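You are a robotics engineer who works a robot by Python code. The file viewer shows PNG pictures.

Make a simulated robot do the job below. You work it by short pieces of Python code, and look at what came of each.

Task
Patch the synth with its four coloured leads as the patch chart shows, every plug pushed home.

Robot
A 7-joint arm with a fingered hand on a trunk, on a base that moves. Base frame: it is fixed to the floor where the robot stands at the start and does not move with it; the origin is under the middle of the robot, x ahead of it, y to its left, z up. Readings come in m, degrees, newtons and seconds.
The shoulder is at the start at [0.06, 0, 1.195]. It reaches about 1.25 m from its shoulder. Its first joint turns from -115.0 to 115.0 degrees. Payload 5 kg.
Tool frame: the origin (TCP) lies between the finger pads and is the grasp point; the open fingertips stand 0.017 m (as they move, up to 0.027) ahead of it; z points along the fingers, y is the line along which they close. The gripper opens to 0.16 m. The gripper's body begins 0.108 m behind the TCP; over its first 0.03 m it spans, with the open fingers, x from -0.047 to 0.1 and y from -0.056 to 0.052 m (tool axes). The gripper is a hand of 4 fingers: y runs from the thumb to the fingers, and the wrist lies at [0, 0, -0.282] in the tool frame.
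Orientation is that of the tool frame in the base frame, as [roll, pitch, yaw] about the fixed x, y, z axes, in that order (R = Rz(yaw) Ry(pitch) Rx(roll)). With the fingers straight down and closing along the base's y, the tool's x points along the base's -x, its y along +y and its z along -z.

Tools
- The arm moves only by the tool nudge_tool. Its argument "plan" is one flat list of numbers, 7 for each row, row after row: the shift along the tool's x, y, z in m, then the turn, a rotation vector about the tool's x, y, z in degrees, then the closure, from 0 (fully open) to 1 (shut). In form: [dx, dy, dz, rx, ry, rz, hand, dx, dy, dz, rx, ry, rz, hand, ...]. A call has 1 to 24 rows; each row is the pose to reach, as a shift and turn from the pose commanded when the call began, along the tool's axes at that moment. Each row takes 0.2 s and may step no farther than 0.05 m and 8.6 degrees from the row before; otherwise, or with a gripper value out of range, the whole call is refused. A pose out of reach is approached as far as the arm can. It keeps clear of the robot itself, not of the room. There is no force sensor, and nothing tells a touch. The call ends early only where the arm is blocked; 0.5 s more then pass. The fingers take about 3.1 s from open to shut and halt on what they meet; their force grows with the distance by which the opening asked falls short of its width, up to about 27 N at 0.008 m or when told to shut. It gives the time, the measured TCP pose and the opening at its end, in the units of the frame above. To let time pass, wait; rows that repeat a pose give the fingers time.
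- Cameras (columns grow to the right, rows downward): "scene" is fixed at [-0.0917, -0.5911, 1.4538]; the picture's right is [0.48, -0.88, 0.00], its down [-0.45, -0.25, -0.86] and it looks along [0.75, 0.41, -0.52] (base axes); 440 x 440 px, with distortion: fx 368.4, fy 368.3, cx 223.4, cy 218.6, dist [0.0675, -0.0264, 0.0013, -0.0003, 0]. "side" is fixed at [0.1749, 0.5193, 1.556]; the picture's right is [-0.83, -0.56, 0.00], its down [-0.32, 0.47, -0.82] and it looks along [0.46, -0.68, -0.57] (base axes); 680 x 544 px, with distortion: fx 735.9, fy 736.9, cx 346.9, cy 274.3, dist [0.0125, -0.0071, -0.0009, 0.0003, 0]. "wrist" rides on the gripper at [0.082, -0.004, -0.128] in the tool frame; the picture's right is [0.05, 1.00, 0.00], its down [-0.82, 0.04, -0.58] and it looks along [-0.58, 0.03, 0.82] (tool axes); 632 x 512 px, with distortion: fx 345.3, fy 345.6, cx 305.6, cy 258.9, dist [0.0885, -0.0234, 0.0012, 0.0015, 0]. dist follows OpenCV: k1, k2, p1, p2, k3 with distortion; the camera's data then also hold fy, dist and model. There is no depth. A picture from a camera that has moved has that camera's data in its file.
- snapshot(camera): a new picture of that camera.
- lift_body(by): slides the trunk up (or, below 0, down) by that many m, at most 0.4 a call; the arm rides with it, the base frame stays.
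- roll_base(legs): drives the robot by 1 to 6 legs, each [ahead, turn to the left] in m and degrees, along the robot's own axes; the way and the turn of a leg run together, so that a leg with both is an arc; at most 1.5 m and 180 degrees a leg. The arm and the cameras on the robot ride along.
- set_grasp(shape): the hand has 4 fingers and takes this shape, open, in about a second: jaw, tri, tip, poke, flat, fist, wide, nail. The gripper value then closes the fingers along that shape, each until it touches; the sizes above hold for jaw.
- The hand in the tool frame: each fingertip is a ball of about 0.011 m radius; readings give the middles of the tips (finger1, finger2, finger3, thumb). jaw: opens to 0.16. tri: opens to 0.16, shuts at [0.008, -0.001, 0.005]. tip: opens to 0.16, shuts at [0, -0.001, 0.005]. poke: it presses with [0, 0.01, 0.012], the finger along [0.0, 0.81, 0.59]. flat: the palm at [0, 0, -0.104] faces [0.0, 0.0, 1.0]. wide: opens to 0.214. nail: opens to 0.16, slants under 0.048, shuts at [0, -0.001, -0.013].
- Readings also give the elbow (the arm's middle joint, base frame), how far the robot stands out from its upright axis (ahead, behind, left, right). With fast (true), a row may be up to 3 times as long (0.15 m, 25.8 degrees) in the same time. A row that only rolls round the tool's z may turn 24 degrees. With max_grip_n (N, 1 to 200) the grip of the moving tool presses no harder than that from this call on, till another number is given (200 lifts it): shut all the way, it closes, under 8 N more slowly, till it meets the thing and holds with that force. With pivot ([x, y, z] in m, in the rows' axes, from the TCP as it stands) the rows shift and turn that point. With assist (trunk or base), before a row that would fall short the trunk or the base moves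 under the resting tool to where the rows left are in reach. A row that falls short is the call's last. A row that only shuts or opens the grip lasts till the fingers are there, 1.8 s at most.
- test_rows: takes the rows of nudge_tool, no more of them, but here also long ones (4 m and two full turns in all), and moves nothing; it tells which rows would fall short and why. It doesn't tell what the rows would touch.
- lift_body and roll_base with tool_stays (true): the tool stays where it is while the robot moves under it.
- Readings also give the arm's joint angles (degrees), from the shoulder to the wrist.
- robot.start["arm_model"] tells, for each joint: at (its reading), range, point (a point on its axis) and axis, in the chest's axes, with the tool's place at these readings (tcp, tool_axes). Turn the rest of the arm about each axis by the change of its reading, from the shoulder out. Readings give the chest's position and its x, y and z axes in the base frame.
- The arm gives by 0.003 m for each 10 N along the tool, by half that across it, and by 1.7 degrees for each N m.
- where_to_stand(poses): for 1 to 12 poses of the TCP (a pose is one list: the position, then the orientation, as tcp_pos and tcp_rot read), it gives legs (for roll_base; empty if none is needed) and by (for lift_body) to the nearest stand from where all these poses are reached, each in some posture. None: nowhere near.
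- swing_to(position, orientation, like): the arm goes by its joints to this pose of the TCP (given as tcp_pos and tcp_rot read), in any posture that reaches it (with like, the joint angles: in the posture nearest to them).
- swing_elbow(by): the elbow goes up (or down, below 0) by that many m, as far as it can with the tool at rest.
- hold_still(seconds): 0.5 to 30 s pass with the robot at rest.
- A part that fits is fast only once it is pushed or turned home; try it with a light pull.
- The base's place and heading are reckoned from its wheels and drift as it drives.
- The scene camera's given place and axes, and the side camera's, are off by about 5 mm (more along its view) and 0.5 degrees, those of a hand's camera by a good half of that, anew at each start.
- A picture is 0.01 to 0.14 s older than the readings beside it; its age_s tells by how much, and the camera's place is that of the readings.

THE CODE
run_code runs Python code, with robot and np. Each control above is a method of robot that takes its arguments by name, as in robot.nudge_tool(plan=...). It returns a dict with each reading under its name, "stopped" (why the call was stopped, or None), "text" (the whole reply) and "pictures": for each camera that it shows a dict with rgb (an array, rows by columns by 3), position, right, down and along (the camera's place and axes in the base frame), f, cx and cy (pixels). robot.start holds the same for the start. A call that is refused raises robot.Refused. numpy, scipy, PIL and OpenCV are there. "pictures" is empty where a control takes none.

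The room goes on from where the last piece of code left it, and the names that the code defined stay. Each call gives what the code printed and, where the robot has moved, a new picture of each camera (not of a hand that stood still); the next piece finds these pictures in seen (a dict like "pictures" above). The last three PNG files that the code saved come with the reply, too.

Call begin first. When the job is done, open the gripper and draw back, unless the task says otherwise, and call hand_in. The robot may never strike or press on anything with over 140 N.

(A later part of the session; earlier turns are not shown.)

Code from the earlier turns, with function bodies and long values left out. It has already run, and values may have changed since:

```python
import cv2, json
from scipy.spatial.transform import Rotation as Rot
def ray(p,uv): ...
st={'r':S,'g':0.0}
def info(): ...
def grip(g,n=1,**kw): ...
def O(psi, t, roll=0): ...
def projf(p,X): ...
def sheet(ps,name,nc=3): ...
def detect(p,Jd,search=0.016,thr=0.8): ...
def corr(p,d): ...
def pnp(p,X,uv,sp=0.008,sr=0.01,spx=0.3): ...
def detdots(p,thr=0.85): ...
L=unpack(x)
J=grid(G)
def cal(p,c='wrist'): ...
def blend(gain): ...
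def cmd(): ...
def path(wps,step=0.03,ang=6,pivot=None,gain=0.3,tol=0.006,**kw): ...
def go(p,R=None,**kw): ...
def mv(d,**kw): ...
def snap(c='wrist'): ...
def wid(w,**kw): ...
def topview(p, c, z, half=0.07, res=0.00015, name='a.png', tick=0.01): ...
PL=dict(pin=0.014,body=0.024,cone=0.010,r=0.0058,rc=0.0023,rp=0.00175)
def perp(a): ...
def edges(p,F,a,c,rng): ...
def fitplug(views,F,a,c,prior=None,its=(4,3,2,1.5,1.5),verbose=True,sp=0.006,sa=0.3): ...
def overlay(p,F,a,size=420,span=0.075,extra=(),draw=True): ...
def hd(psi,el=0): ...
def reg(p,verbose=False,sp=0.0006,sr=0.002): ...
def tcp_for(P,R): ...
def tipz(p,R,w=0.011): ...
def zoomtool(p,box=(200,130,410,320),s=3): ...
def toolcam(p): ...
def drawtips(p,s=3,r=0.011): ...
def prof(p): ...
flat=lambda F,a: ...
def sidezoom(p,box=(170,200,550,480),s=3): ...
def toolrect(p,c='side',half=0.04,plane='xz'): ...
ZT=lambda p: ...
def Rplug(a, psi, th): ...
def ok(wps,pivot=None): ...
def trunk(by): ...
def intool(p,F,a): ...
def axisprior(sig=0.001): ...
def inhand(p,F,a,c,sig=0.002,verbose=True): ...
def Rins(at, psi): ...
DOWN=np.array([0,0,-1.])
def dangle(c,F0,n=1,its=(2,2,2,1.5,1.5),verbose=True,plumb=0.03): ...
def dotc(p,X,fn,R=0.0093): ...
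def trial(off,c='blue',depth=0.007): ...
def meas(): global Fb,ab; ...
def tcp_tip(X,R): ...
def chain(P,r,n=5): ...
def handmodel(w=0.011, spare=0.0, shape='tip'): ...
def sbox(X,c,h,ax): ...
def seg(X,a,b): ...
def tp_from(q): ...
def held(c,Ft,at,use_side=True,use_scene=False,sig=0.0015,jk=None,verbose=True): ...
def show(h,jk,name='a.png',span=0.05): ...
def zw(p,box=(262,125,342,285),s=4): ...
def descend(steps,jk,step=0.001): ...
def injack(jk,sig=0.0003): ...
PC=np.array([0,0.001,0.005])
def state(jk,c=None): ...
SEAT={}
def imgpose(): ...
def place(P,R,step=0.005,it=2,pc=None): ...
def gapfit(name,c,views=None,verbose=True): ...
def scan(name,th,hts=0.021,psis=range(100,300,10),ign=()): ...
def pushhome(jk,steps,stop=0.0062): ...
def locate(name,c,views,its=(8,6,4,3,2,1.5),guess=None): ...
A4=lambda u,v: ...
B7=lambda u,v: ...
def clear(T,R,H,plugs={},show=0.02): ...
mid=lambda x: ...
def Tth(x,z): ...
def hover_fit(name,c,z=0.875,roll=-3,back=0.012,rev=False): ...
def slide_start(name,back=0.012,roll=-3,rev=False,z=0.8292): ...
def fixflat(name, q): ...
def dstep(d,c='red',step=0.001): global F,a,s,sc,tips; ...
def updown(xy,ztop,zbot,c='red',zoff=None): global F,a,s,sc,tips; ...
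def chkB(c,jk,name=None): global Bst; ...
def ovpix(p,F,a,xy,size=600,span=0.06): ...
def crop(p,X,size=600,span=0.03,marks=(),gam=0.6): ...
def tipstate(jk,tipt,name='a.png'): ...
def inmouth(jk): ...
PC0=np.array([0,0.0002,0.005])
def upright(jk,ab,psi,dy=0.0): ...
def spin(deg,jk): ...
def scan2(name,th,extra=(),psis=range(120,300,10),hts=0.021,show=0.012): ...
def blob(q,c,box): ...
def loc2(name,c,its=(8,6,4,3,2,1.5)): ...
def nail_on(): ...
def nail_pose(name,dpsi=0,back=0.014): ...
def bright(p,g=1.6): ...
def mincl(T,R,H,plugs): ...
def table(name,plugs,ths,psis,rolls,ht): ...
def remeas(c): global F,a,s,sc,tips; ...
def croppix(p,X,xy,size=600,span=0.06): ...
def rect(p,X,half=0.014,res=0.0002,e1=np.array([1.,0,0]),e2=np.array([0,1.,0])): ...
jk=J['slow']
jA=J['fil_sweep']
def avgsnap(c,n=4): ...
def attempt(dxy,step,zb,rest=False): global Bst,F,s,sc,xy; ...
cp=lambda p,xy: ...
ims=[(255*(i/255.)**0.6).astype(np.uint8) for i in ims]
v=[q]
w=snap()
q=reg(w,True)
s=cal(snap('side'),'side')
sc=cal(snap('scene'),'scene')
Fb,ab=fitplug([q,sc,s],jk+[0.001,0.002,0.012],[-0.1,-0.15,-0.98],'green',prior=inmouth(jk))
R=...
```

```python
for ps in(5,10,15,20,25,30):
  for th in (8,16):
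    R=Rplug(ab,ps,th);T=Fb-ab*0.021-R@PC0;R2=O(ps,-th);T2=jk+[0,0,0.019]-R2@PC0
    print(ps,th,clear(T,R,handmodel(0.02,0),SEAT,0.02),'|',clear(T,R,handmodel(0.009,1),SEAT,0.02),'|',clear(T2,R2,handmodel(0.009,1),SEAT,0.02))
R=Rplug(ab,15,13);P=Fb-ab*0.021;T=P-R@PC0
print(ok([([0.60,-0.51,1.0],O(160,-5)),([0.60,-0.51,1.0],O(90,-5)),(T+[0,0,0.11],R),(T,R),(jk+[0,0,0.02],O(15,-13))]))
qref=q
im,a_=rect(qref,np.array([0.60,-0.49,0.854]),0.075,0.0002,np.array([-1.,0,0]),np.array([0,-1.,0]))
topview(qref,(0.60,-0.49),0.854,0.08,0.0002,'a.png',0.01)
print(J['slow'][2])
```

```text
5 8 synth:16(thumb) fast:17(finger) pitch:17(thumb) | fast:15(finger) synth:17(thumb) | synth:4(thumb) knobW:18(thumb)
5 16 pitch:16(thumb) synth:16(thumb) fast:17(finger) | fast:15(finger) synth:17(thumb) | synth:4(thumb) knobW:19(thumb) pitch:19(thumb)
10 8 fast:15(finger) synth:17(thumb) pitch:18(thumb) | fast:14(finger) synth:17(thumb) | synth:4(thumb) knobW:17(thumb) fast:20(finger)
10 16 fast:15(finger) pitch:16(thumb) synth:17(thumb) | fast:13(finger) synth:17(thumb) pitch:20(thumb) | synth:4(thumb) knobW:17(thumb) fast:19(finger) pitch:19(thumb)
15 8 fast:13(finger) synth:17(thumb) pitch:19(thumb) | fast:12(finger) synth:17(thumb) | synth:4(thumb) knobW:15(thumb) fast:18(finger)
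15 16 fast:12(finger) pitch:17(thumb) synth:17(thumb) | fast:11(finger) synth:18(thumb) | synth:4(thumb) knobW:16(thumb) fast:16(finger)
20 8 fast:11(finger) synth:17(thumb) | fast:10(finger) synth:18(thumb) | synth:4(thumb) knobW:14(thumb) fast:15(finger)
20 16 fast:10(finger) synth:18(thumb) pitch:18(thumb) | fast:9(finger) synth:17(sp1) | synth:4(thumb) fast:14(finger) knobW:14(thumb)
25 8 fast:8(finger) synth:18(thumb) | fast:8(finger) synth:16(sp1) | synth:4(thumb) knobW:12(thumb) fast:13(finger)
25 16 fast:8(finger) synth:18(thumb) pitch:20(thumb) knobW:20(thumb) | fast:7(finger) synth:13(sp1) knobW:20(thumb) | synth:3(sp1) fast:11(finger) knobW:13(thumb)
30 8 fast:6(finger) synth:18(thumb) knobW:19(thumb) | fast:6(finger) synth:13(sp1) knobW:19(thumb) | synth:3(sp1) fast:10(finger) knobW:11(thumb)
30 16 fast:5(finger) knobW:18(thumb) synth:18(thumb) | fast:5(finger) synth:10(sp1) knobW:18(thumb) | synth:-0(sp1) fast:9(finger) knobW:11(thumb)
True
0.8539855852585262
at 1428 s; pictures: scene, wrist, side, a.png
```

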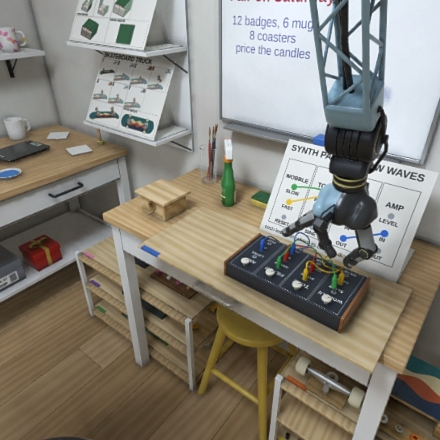

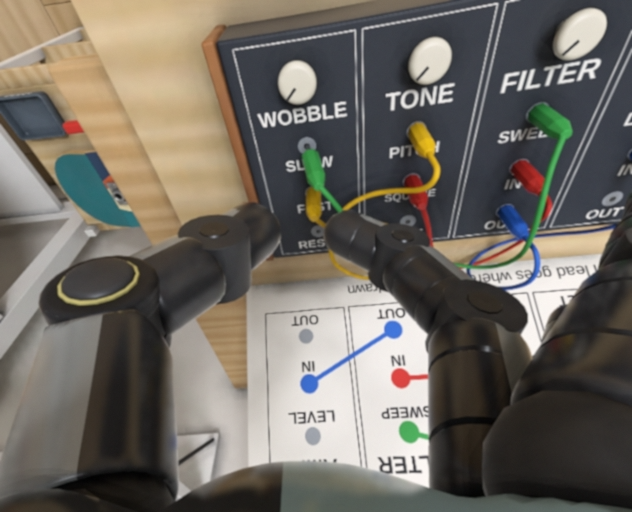

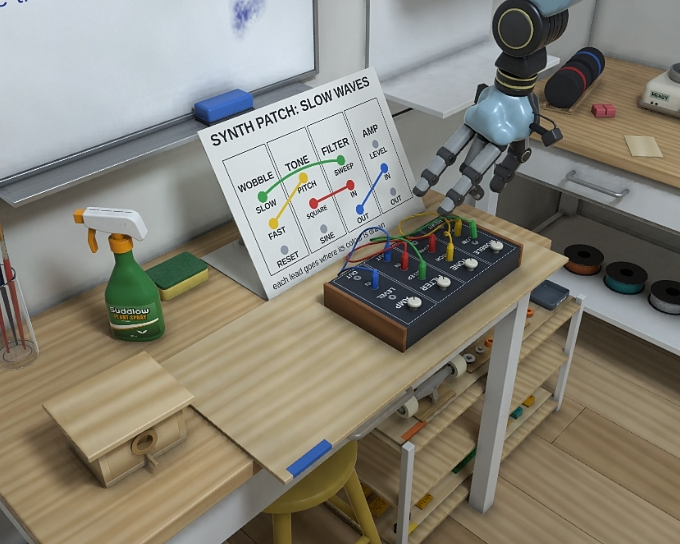

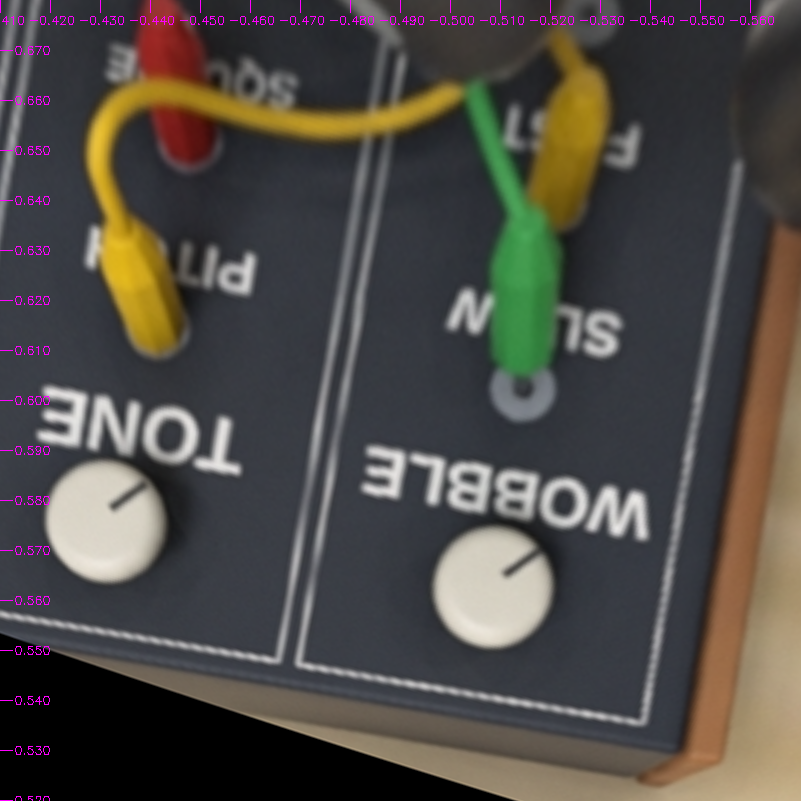

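```python
ZP=J['slow'][2]
PT={'S':(0.6135,-0.5305),'W':(0.618,-0.502),'P':(0.625,-0.4565),'F':(0.651,-0.537),'SQ':(0.6625,-0.4655),'E':(0.586,-0.487),'WW':(0.577,-0.533),'T':(0.591,-0.452),'OB':(0.580,-0.518)}
TP={k:rect(qref,np.array([x,y,ZP]),0.0052)[0].astype(np.float32).mean(2) for k,(x,y) in PT.items()}
def detpatch(p,thr=0.85,search=0.004):
    o={};h,w=p['rgb'].shape[:2]
    for k,(x,y) in PT.items():
        X=np.array([x,y,ZP]);uv=projf(p,X)[0]
        if not(14<uv[0]<w-14 and 14<uv[1]<h-14): continue
        T_=TP[k];n=len(T_)//2;im,a=rect(p,X,search+n*0.0002)
        m=cv2.matchTemplate(im.astype(np.float32).mean(2),T_,cv2.TM_CCOEFF_NORMED);i,j=np.unravel_index(m.argmax(),m.shape)
        if i in(0,m.shape[0]-1) or j in(0,m.shape[1]-1) or m[i,j]<thr: continue
        di=(m[i-1,j]-m[i+1,j])/(2*(m[i-1,j]-2*m[i,j]+m[i+1,j]));dj=(m[i,j-1]-m[i,j+1])/(2*(m[i,j-1]-2*m[i,j]+m[i,j+1]))
        o['p_'+k]=projf(p,X+np.array([a[i+n]+di*0.0002,a[j+n]+dj*0.0002,0]))[0];L['p_'+k]=X
    return o
def reg(p,verbose=False,sp=0.0008,sr=0.002):
    q=cal(p);o={**detect(q,J,0.005),**detdots(q),**detpatch(q)};q['nreg']=len(o)
    if len(o)>=2:
        d,e=pnp(q,[L[k] for k in o],list(o.values()),sp,sr,0.15);q=corr(q,d)
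        if verbose: print('reg',list(o),d*1000,round(e,2))
    else: print('reg: only',list(o))
    return q
wp=[([0.595,-0.51,1.005],O(160,-5)),([0.595,-0.51,1.005],O(90,-5)),(T+[0,0,0.11],R)]
path(wp,step=0.02,ang=6);info()
go(T+[0,0,0.065],R,step=0.008,gain=0)
w=snap();q=reg(w,True);s=cal(snap('side'),'side');sc=cal(snap('scene'),'scene')
Fb,ab=fitplug([q,qref,s],Fb,ab,'green',prior=inmouth(jk));print((Fb+ab*PL['pin']-jk)*1000)
sheet([crop(p,jk+[0,0,0.025],600,0.1,[(Fb,(0,255,255)),(jk,(255,128,0)),(P,(255,0,0))]) for p in(q,s,sc)],'a.png',3)
```

```text
t 1434.5 pos [0.6088, -0.5083, 1.0022] rot [176.0, 23.5, 13.5] w 0.0195 q [26.3, 74.0, -15.8, 70.3, -5.8, 50.2, 47.4] elbow [0.4969, -0.229, 1.5925] chest z 1.4959
reg ['p_S', 'p_P', 'p_F', 'p_E', 'p_WW', 'p_T'] [-1.1919 -0.2031 -1.2136  0.6077 -1.4872 -0.3173] 0.03
green F [ 0.6046 -0.5128  0.8669] a [-0.157  -0.1117 -0.9813] psi -144.6 el -78.9 med 0.18 n [39, 43, 43] sd [0.11 0.08 0.19] [0.3 0.5]
[-0.0477  0.1276 -0.8242]
at 1436 s; pictures: scene, wrist, side, a.png
```

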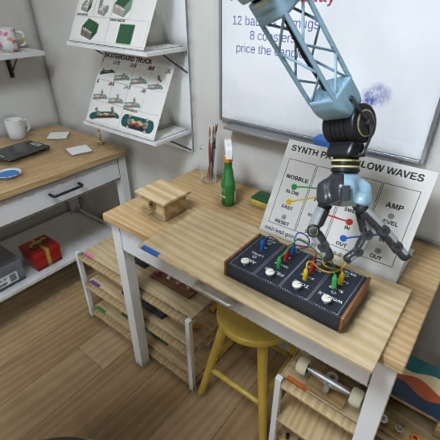

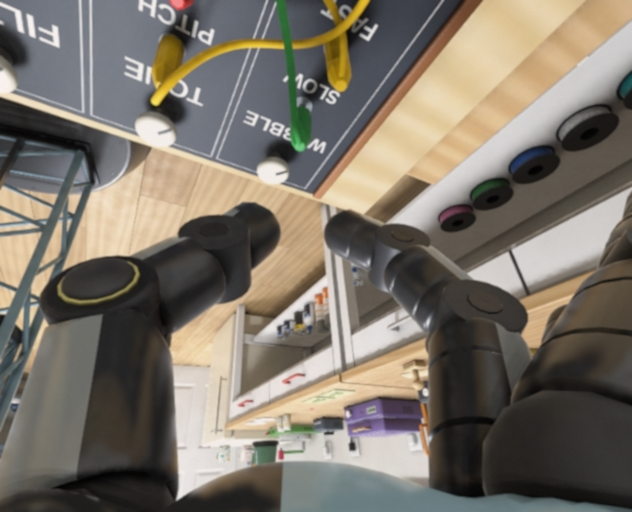

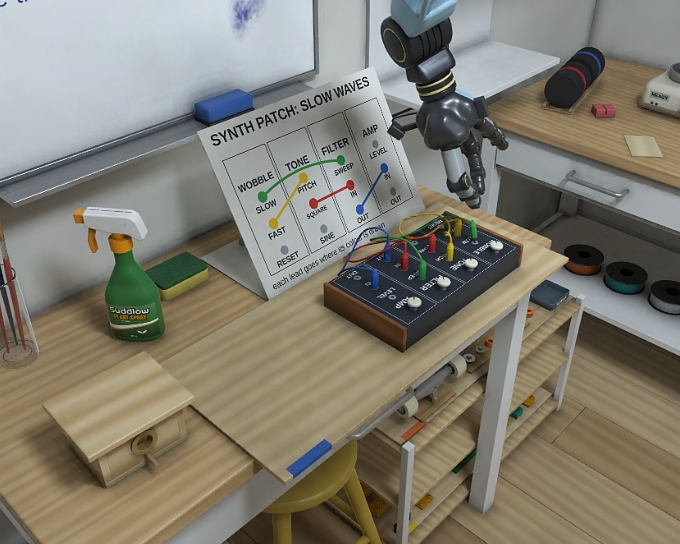

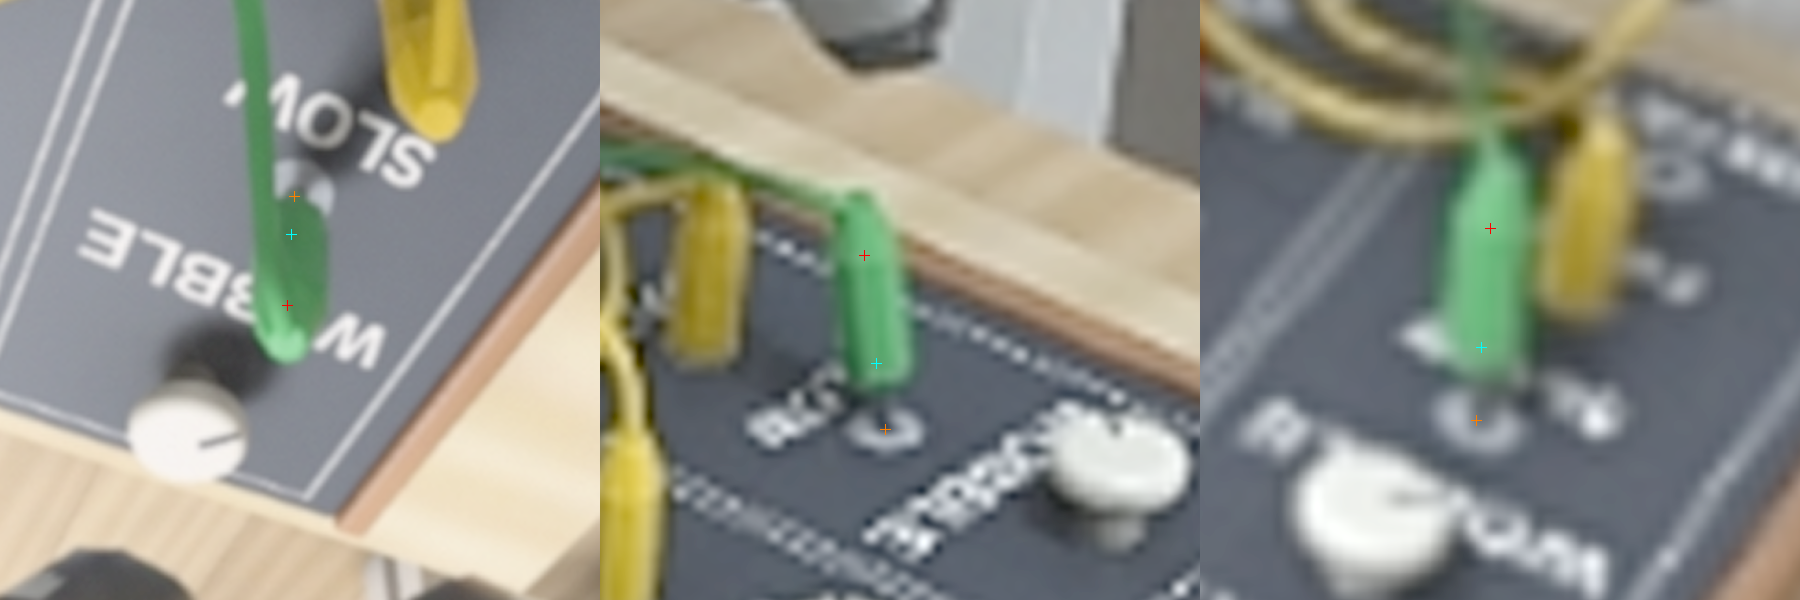

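```python
R=Rplug(ab,16,13);P=Fb-ab*0.0212
w,q0,tp,tR=place(P+[0,0,0.028],R,pc=PC0,step=0.005)
w,q1,tp,tR=place(P+[0,0,0.010],R,pc=PC0,step=0.002)
s=cal(snap('side'),'side');sc=cal(snap('scene'),'scene')
F1,a1=fitplug([q1,s],Fb,ab,'green',prior=inmouth(jk));print((F1-Fb)*1000,q1['nreg'])
sheet([crop(p,jk+[0,0,0.025],600,0.1,[(Fb,(0,255,255)),(jk,(255,128,0)),(P,(255,0,0)),(tp+tR@PC0,(255,0,255))]) for p in(q1,s,sc)],'a.png',3)
```

```text
place err [-0.31 -1.44  0.46]
place err [-0.06  0.35  0.34]
place err [ 0.37 -1.46  0.09]
place err [-0.45  0.07  0.43]
green F [ 0.6039 -0.5131  0.8658] a [-0.1563 -0.1061 -0.982 ] psi -145.8 el -79.1 med 0.09 n [33, 12] sd [0.24 0.13 0.23] [0.5 1.2]
[-0.6645 -0.2889 -1.1409] 3
at 1441 s; pictures: scene, wrist, side, a.png
```

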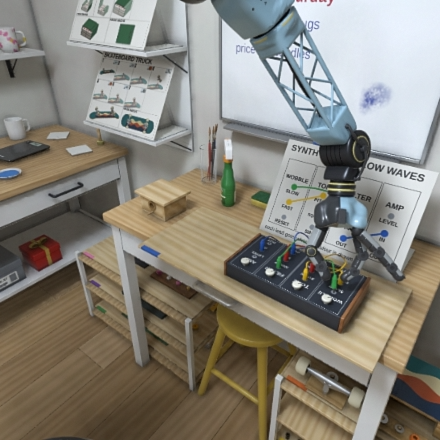

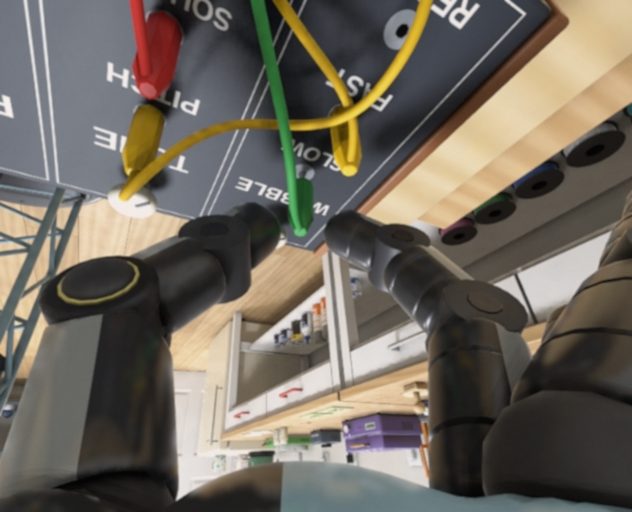

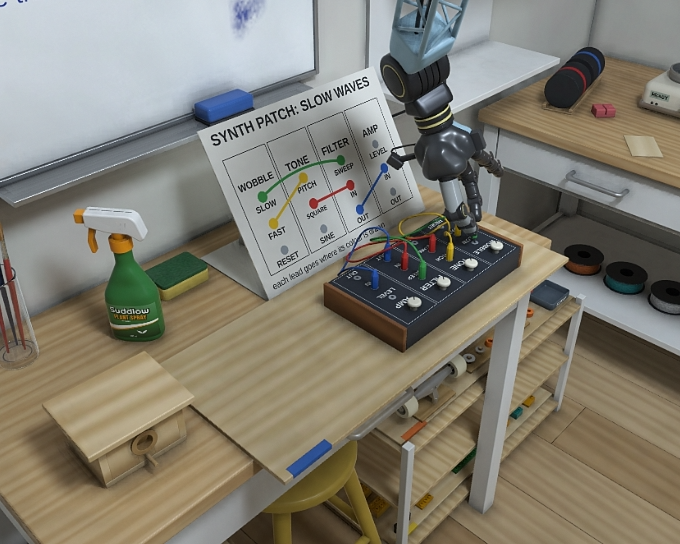

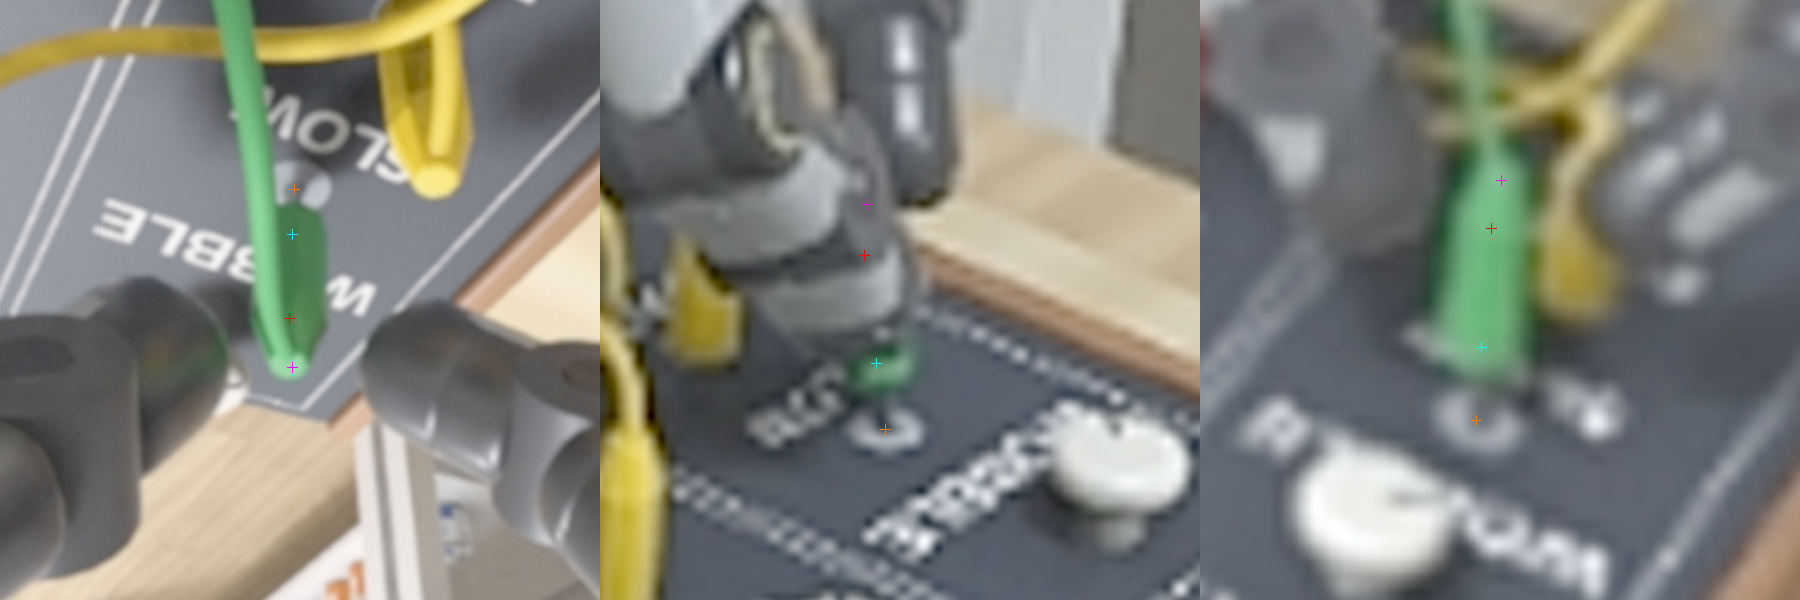

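```python
PC1=PC0+np.array([0.001,0,-0.0003])
w,q0,tp,tR=place(P-[0,0,0.0003],R,pc=PC1,step=0.002,it=3)
grip(0.965,4,max_grip_n=10)
w,q,tp,tR=imgpose();print(np.round((P-(tp+tR@PC0))*1000,2),st['r']['gripper_width'],st['r']['fingertips'],q['nreg'])
s=cal(snap('side'),'side');sc=cal(snap('scene'),'scene')
sheet([crop(p,jk+[0,0,0.02],600,0.07,[(Fb,(0,255,255)),(jk,(255,128,0)),(P,(255,0,0)),(tp+tR@PC0,(255,0,255))]) for p in(q0,q,s,sc)],'a.png',2)
```

```text
reg: only ['p_P']
place err [ 0.04 -0.42  0.55]
place err [-0.61 -1.37 -0.58]
place err [ 0.41  0.56 -0.17]
[1.64 1.01 0.07] 0.0108 [[0.0306, 0.0965, 0.0034], [0.0001, 0.0132, 0.005], [-0.0304, 0.0974, 0.0024], [-0.0003, -0.016, 0.0028]] 2
at 1446 s; pictures: scene, wrist, side, a.png
```

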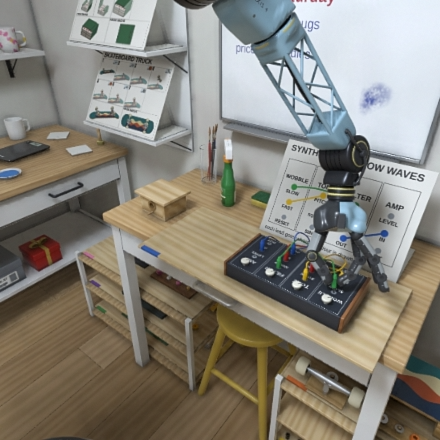

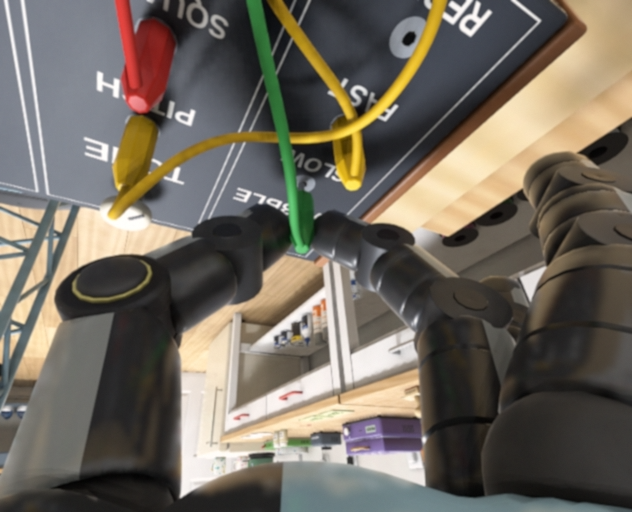

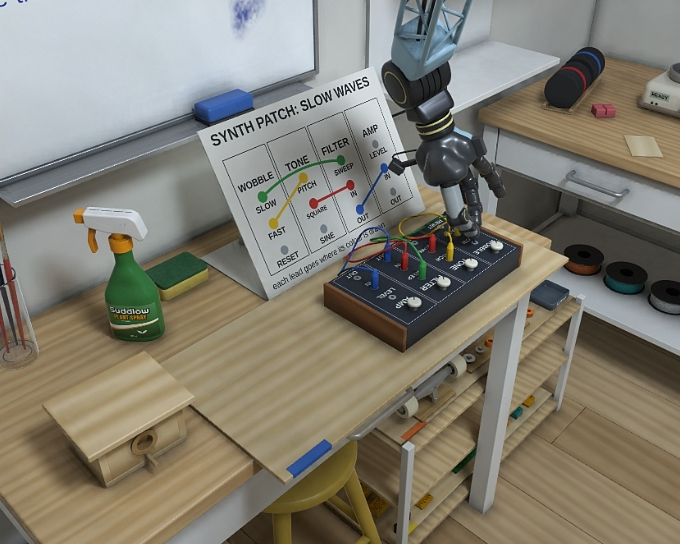

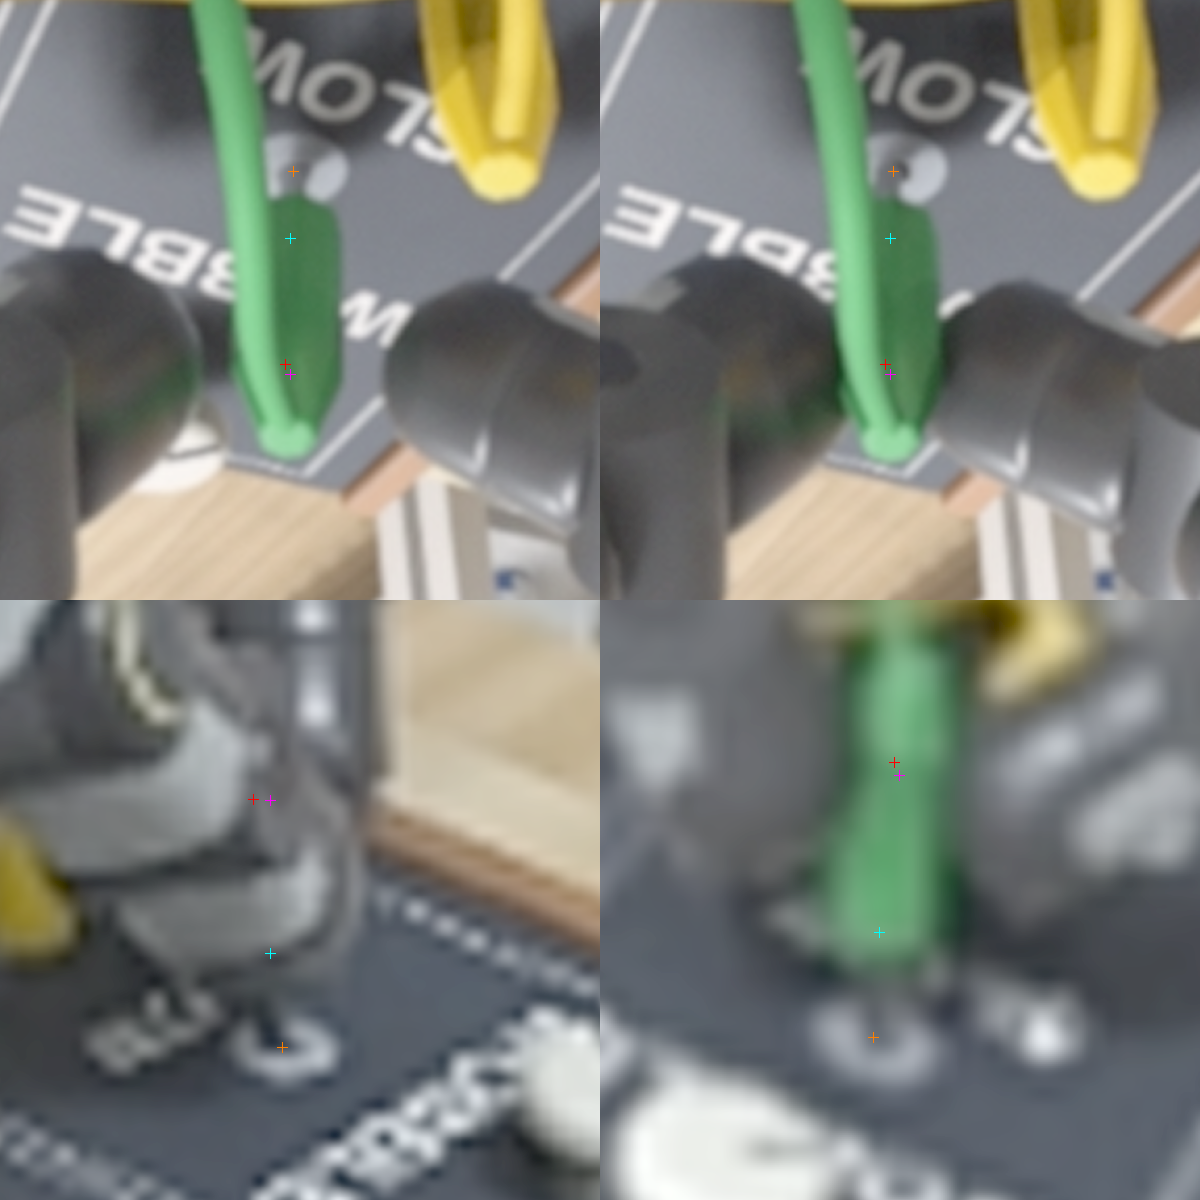

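```python
for k,uv in {'H':(108,85),'E2':(97,150),'RE':(472,18),'cor':(540,20),'SQ2':(208,24),'P2':(182,116),'E3':(246,194),'rs':(404,37),'T2':(176,176)}.items():
    o,d=ray(q,uv);X=o+d*(ZP-o[2])/d[2];PT[k]=(X[0],X[1]);TP[k]=rect(q,np.array([X[0],X[1],ZP]),0.0048)[0].astype(np.float32).mean(2)
w,q,tp,tR=imgpose();print(q['nreg'],np.round((P-(tp+tR@PC0))*1000,2))
tip=jk+np.array([-0.0002,0.0005,-0.0008]);tipt=tR.T@(tip-tp);at=tR.T@(tip-P);print(np.linalg.norm(at));at/=np.linalg.norm(at)
print('theta',np.degrees(np.arctan2(at[0],at[2])),'side',np.degrees(np.arcsin(at[1])))
R2=Rins(at,14);print(Rot.from_matrix(R2).as_euler('xyz',degrees=True));off=tp-cmd()[0];T2=jk+np.array([0,0,-0.0005])-R2@tipt-off
print(clear(T2+off,R2,handmodel(0.01,1),SEAT,0.02),'|',clear(T2+off-[0,0,0.015],R2,handmodel(0.01,1),SEAT,0.02))
path([(T2,R2)],step=0.002,ang=1.5,gain=0,tol=0.02)
w,q,tp,tR=imgpose();X=tp+tR@tipt;print('tip-jack',np.round((X-jk)*1000,2),'axis',tR@at,st['r']['gripper_width'],q['nreg'])
s=cal(snap('side'),'side');sc=cal(snap('scene'),'scene')
sheet([crop(p,jk+[0,0,0.015],600,0.06,[(X,(0,255,255)),(jk,(255,128,0)),(tp+tR@PC0,(255,0,255))]) for p in(q,s,sc)],'a.png',3)
```

```text
11 [1.65 1.02 0.09]
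0.035160873013120326
theta 13.014898935920755 side -0.4712528652924542
[179.5163  13.0145  11.8532]
knobW:19(thumb) synth:19(thumb) | synth:4(thumb) knobW:15(thumb)
tip-jack [ 0.34  0.14 -0.5 ] axis [-0.0045 -0.0043 -1.    ] 0.0108 9
at 1448 s; pictures: scene, wrist, side, a.png
```

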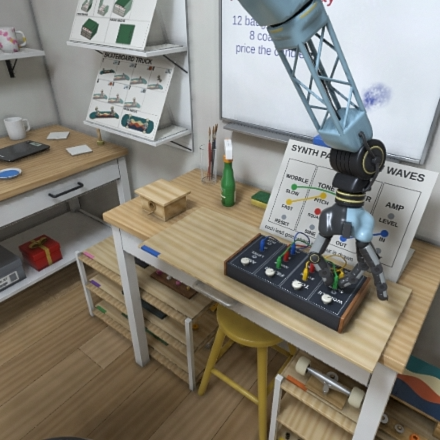

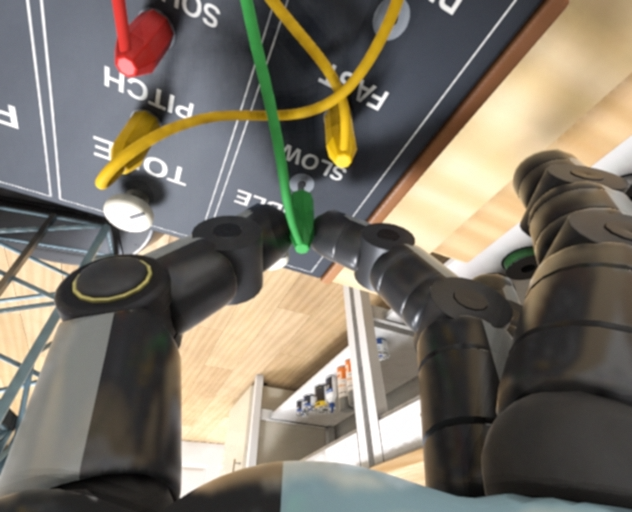

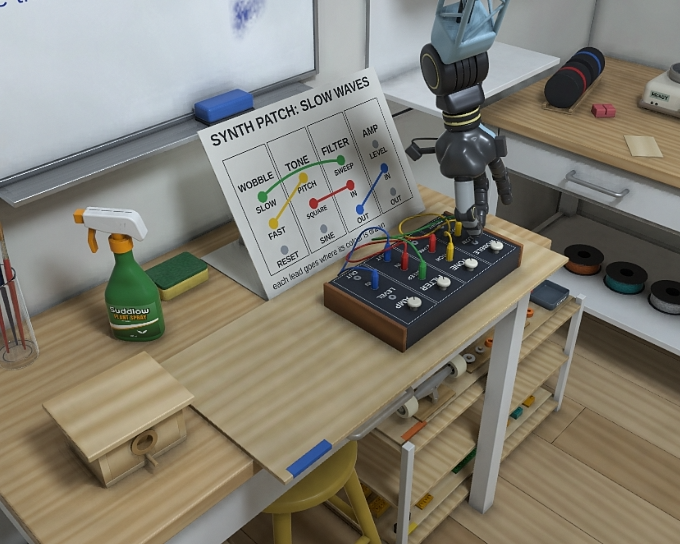

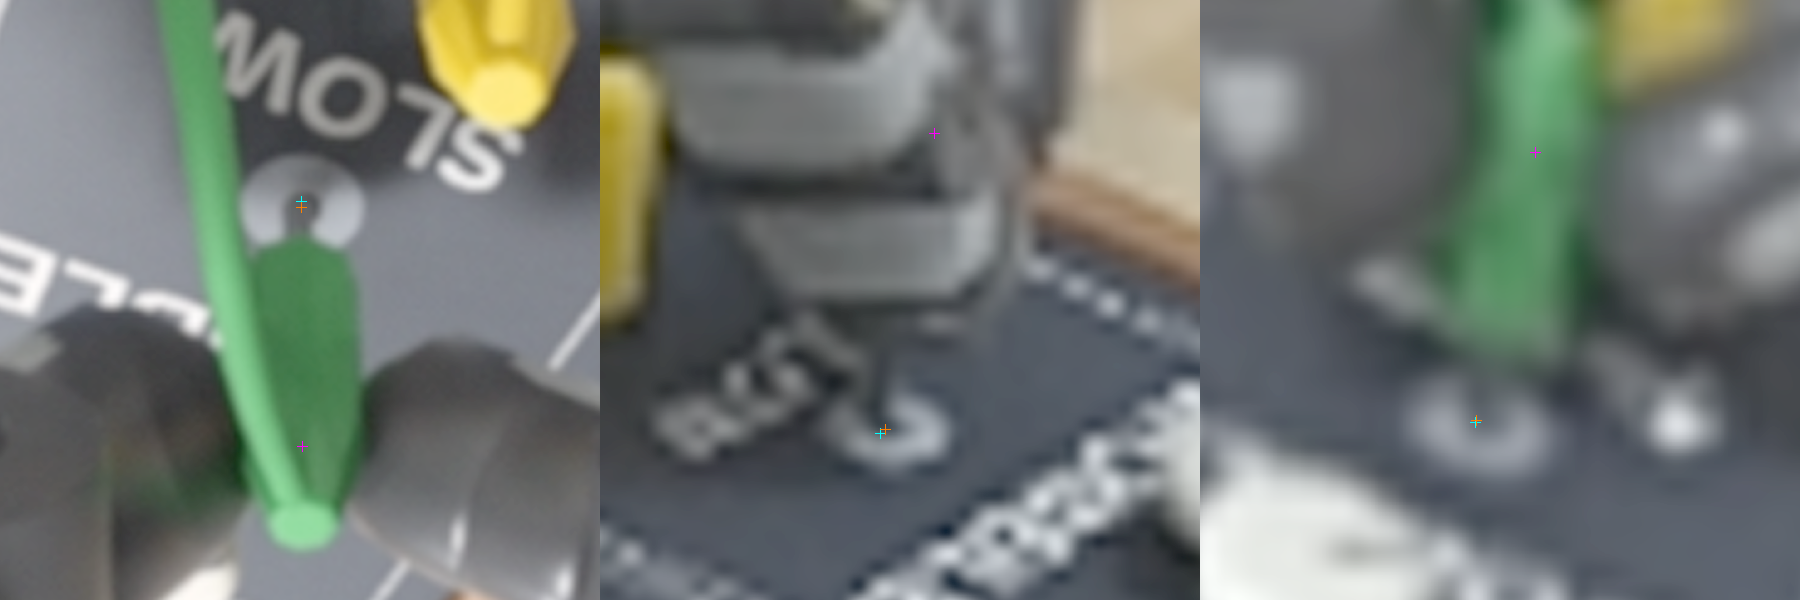

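```python
ims=descend([0.0015,0.0015,0.002],jk)
grip(1.0,3,max_grip_n=25)
print(st['r']['gripper_width'],st['r']['fingertips'])
state(jk)
ims+=pushhome(jk,[0.002,0.002,0.002,0.002,0.002],0.005)
ims=[(255*(i/255.)**0.7).astype(np.uint8) for i in ims];sheet(ims[2:],'b.png',6)
```

```text
cmd z 0.8914 img-cmd [0.17 0.73 0.42] rot [-0.14  0.24  0.07] meas [-0.7 -0.   1.3] sp1 [0.0294, 0.0939, 0.0054] w 0.0108
cmd z 0.8899 img-cmd [0.43 0.76 0.56] rot [-0.22  0.25  0.09] meas [-0.9  0.6  0.7] sp1 [0.0294, 0.0939, 0.0054] w 0.0108
cmd z 0.8879 img-cmd [0.49 0.76 0.83] rot [-0.19  0.26  0.08] meas [-0.3  0.3  0.1] sp1 [0.0294, 0.0939, 0.0054] w 0.0108
0.0104 [[0.03, 0.0948, 0.0036], [0.0001, 0.0132, 0.005], [-0.0304, 0.0945, 0.0036], [0.0007, -0.0148, 0.0033]]
pinch [-1.18 -1.98 29.49] img-cmd [0.26 0.76 0.39] rot [-0.2   0.27  0.08] w 0.0104 [0.03, 0.0948, 0.0036]
pinch [-1.41 -1.67 27.91] img-cmd [0.03 1.06 0.81] rot [-0.19  0.26  0.07] w 0.0103
pinch [-1.2  -1.98 26.73] img-cmd [0.24 0.76 1.63] rot [-0.22  0.3   0.08] w 0.0104
pinch [-1.11 -2.25 26.18] img-cmd [0.34 0.49 3.08] rot [-0.26  0.29  0.09] w 0.0105
pinch [-1.17 -2.32 25.23] img-cmd [0.28 0.42 4.13] rot [-0.28  0.31  0.09] w 0.0108
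pinch [-1.15 -2.33 24.85] img-cmd [0.3  0.41 5.75] rot [-0.26  0.32  0.09] w 0.0107
at 1455 s; pictures: scene, wrist, side, b.png
```

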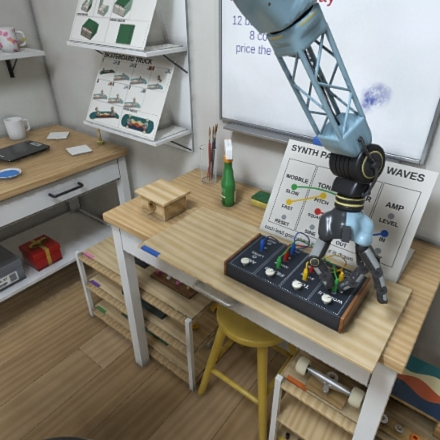

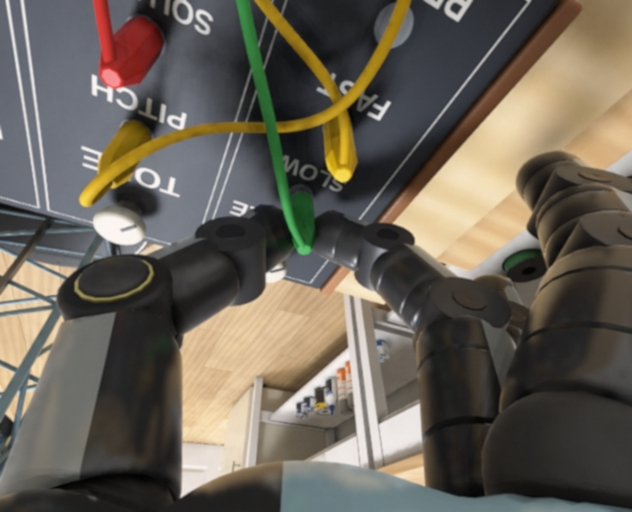

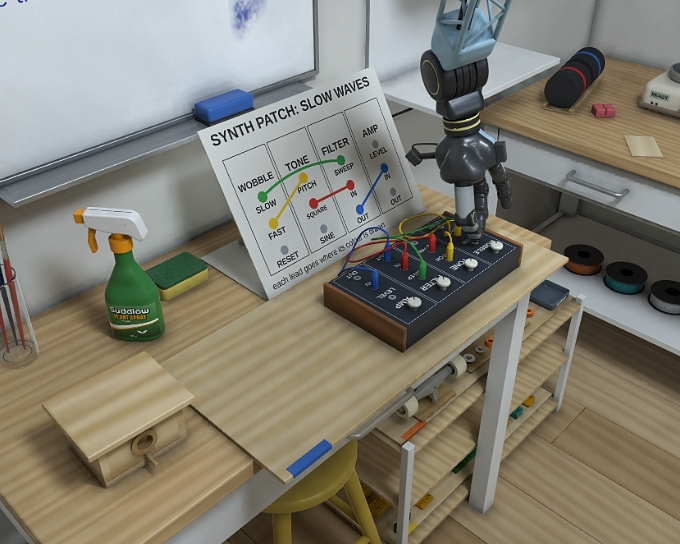

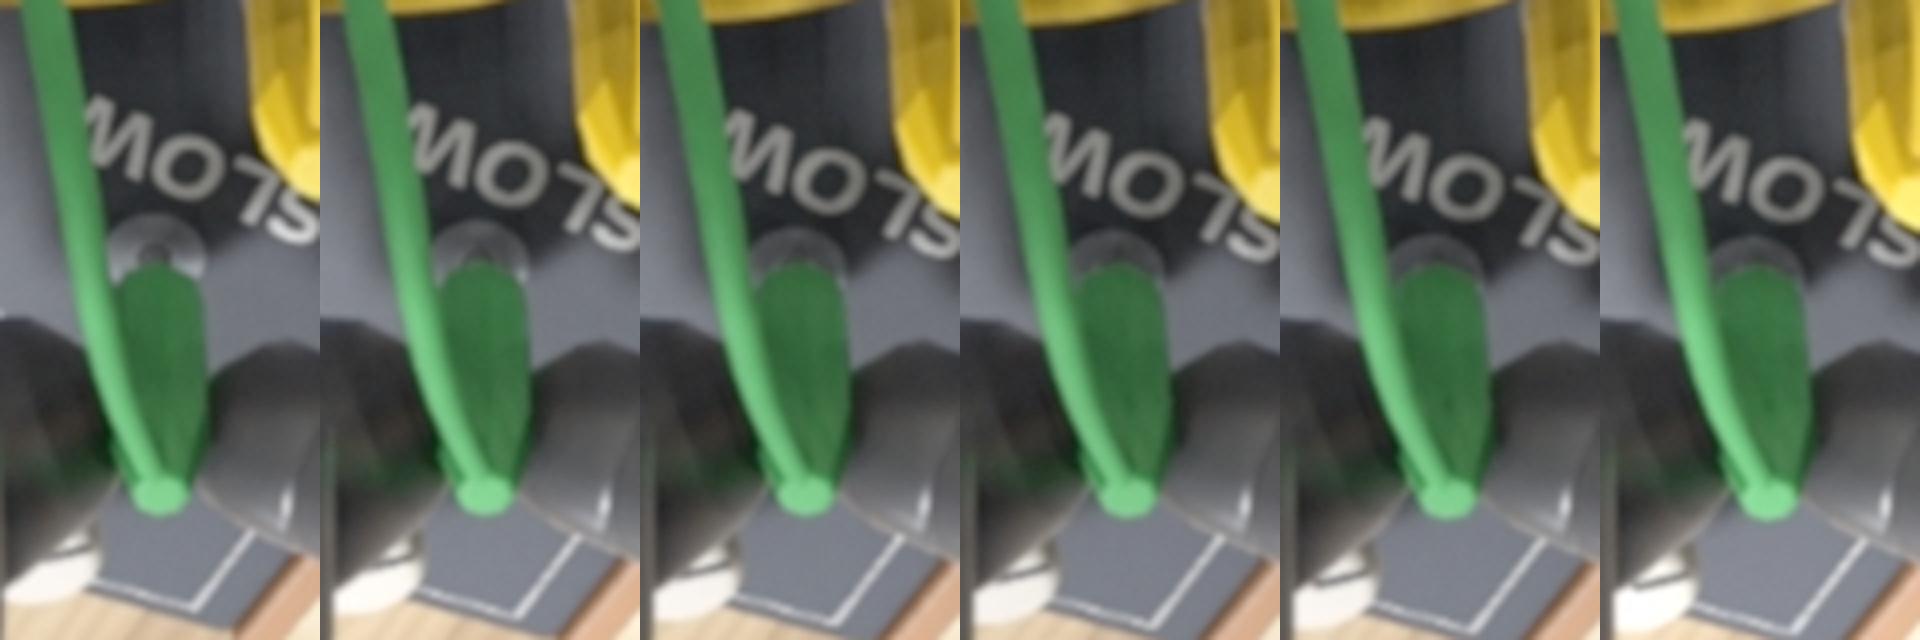

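```python
print(PC)
ims=pushhome(jk,[0.001,0.001,0.001,0.001,0.001,0.0012,0.0012,0.001,0.001],0.0071)
ims=[(255*(i/255.)**0.7).astype(np.uint8) for i in ims];sheet(ims,'b.png',6)
```

```text
[0.    0.001 0.005]
pinch [-1.09 -2.4  24.58] img-cmd [0.35 0.34 6.48] rot [-0.29  0.24  0.11] w 0.0108
pinch [-1.68 -1.96 22.95] img-cmd [-0.23  0.78  5.84] rot [-0.33  0.27  0.08] w 0.0108
pinch [-1.44 -1.94 22.87] img-cmd [0.01 0.8  6.76] rot [-0.34  0.31  0.05] w 0.0108
pinch [-1.43 -1.95 19.23] img-cmd [0.02 0.78 4.13] rot [-0.19  0.32  0.03] w 0.0108
pinch [-1.44 -1.88 19.31] img-cmd [0.01 0.86 5.21] rot [-0.28  0.34  0.04] w 0.0108
pinch [-1.6  -2.01 19.03] img-cmd [-0.15  0.73  6.12] rot [-0.27  0.31  0.05] w 0.0113
pinch [-1.67 -2.05 18.86] img-cmd [-0.22  0.69  7.15] rot [-0.3   0.33  0.06] w 0.0113
at 1459 s; pictures: scene, wrist, side, b.png
```

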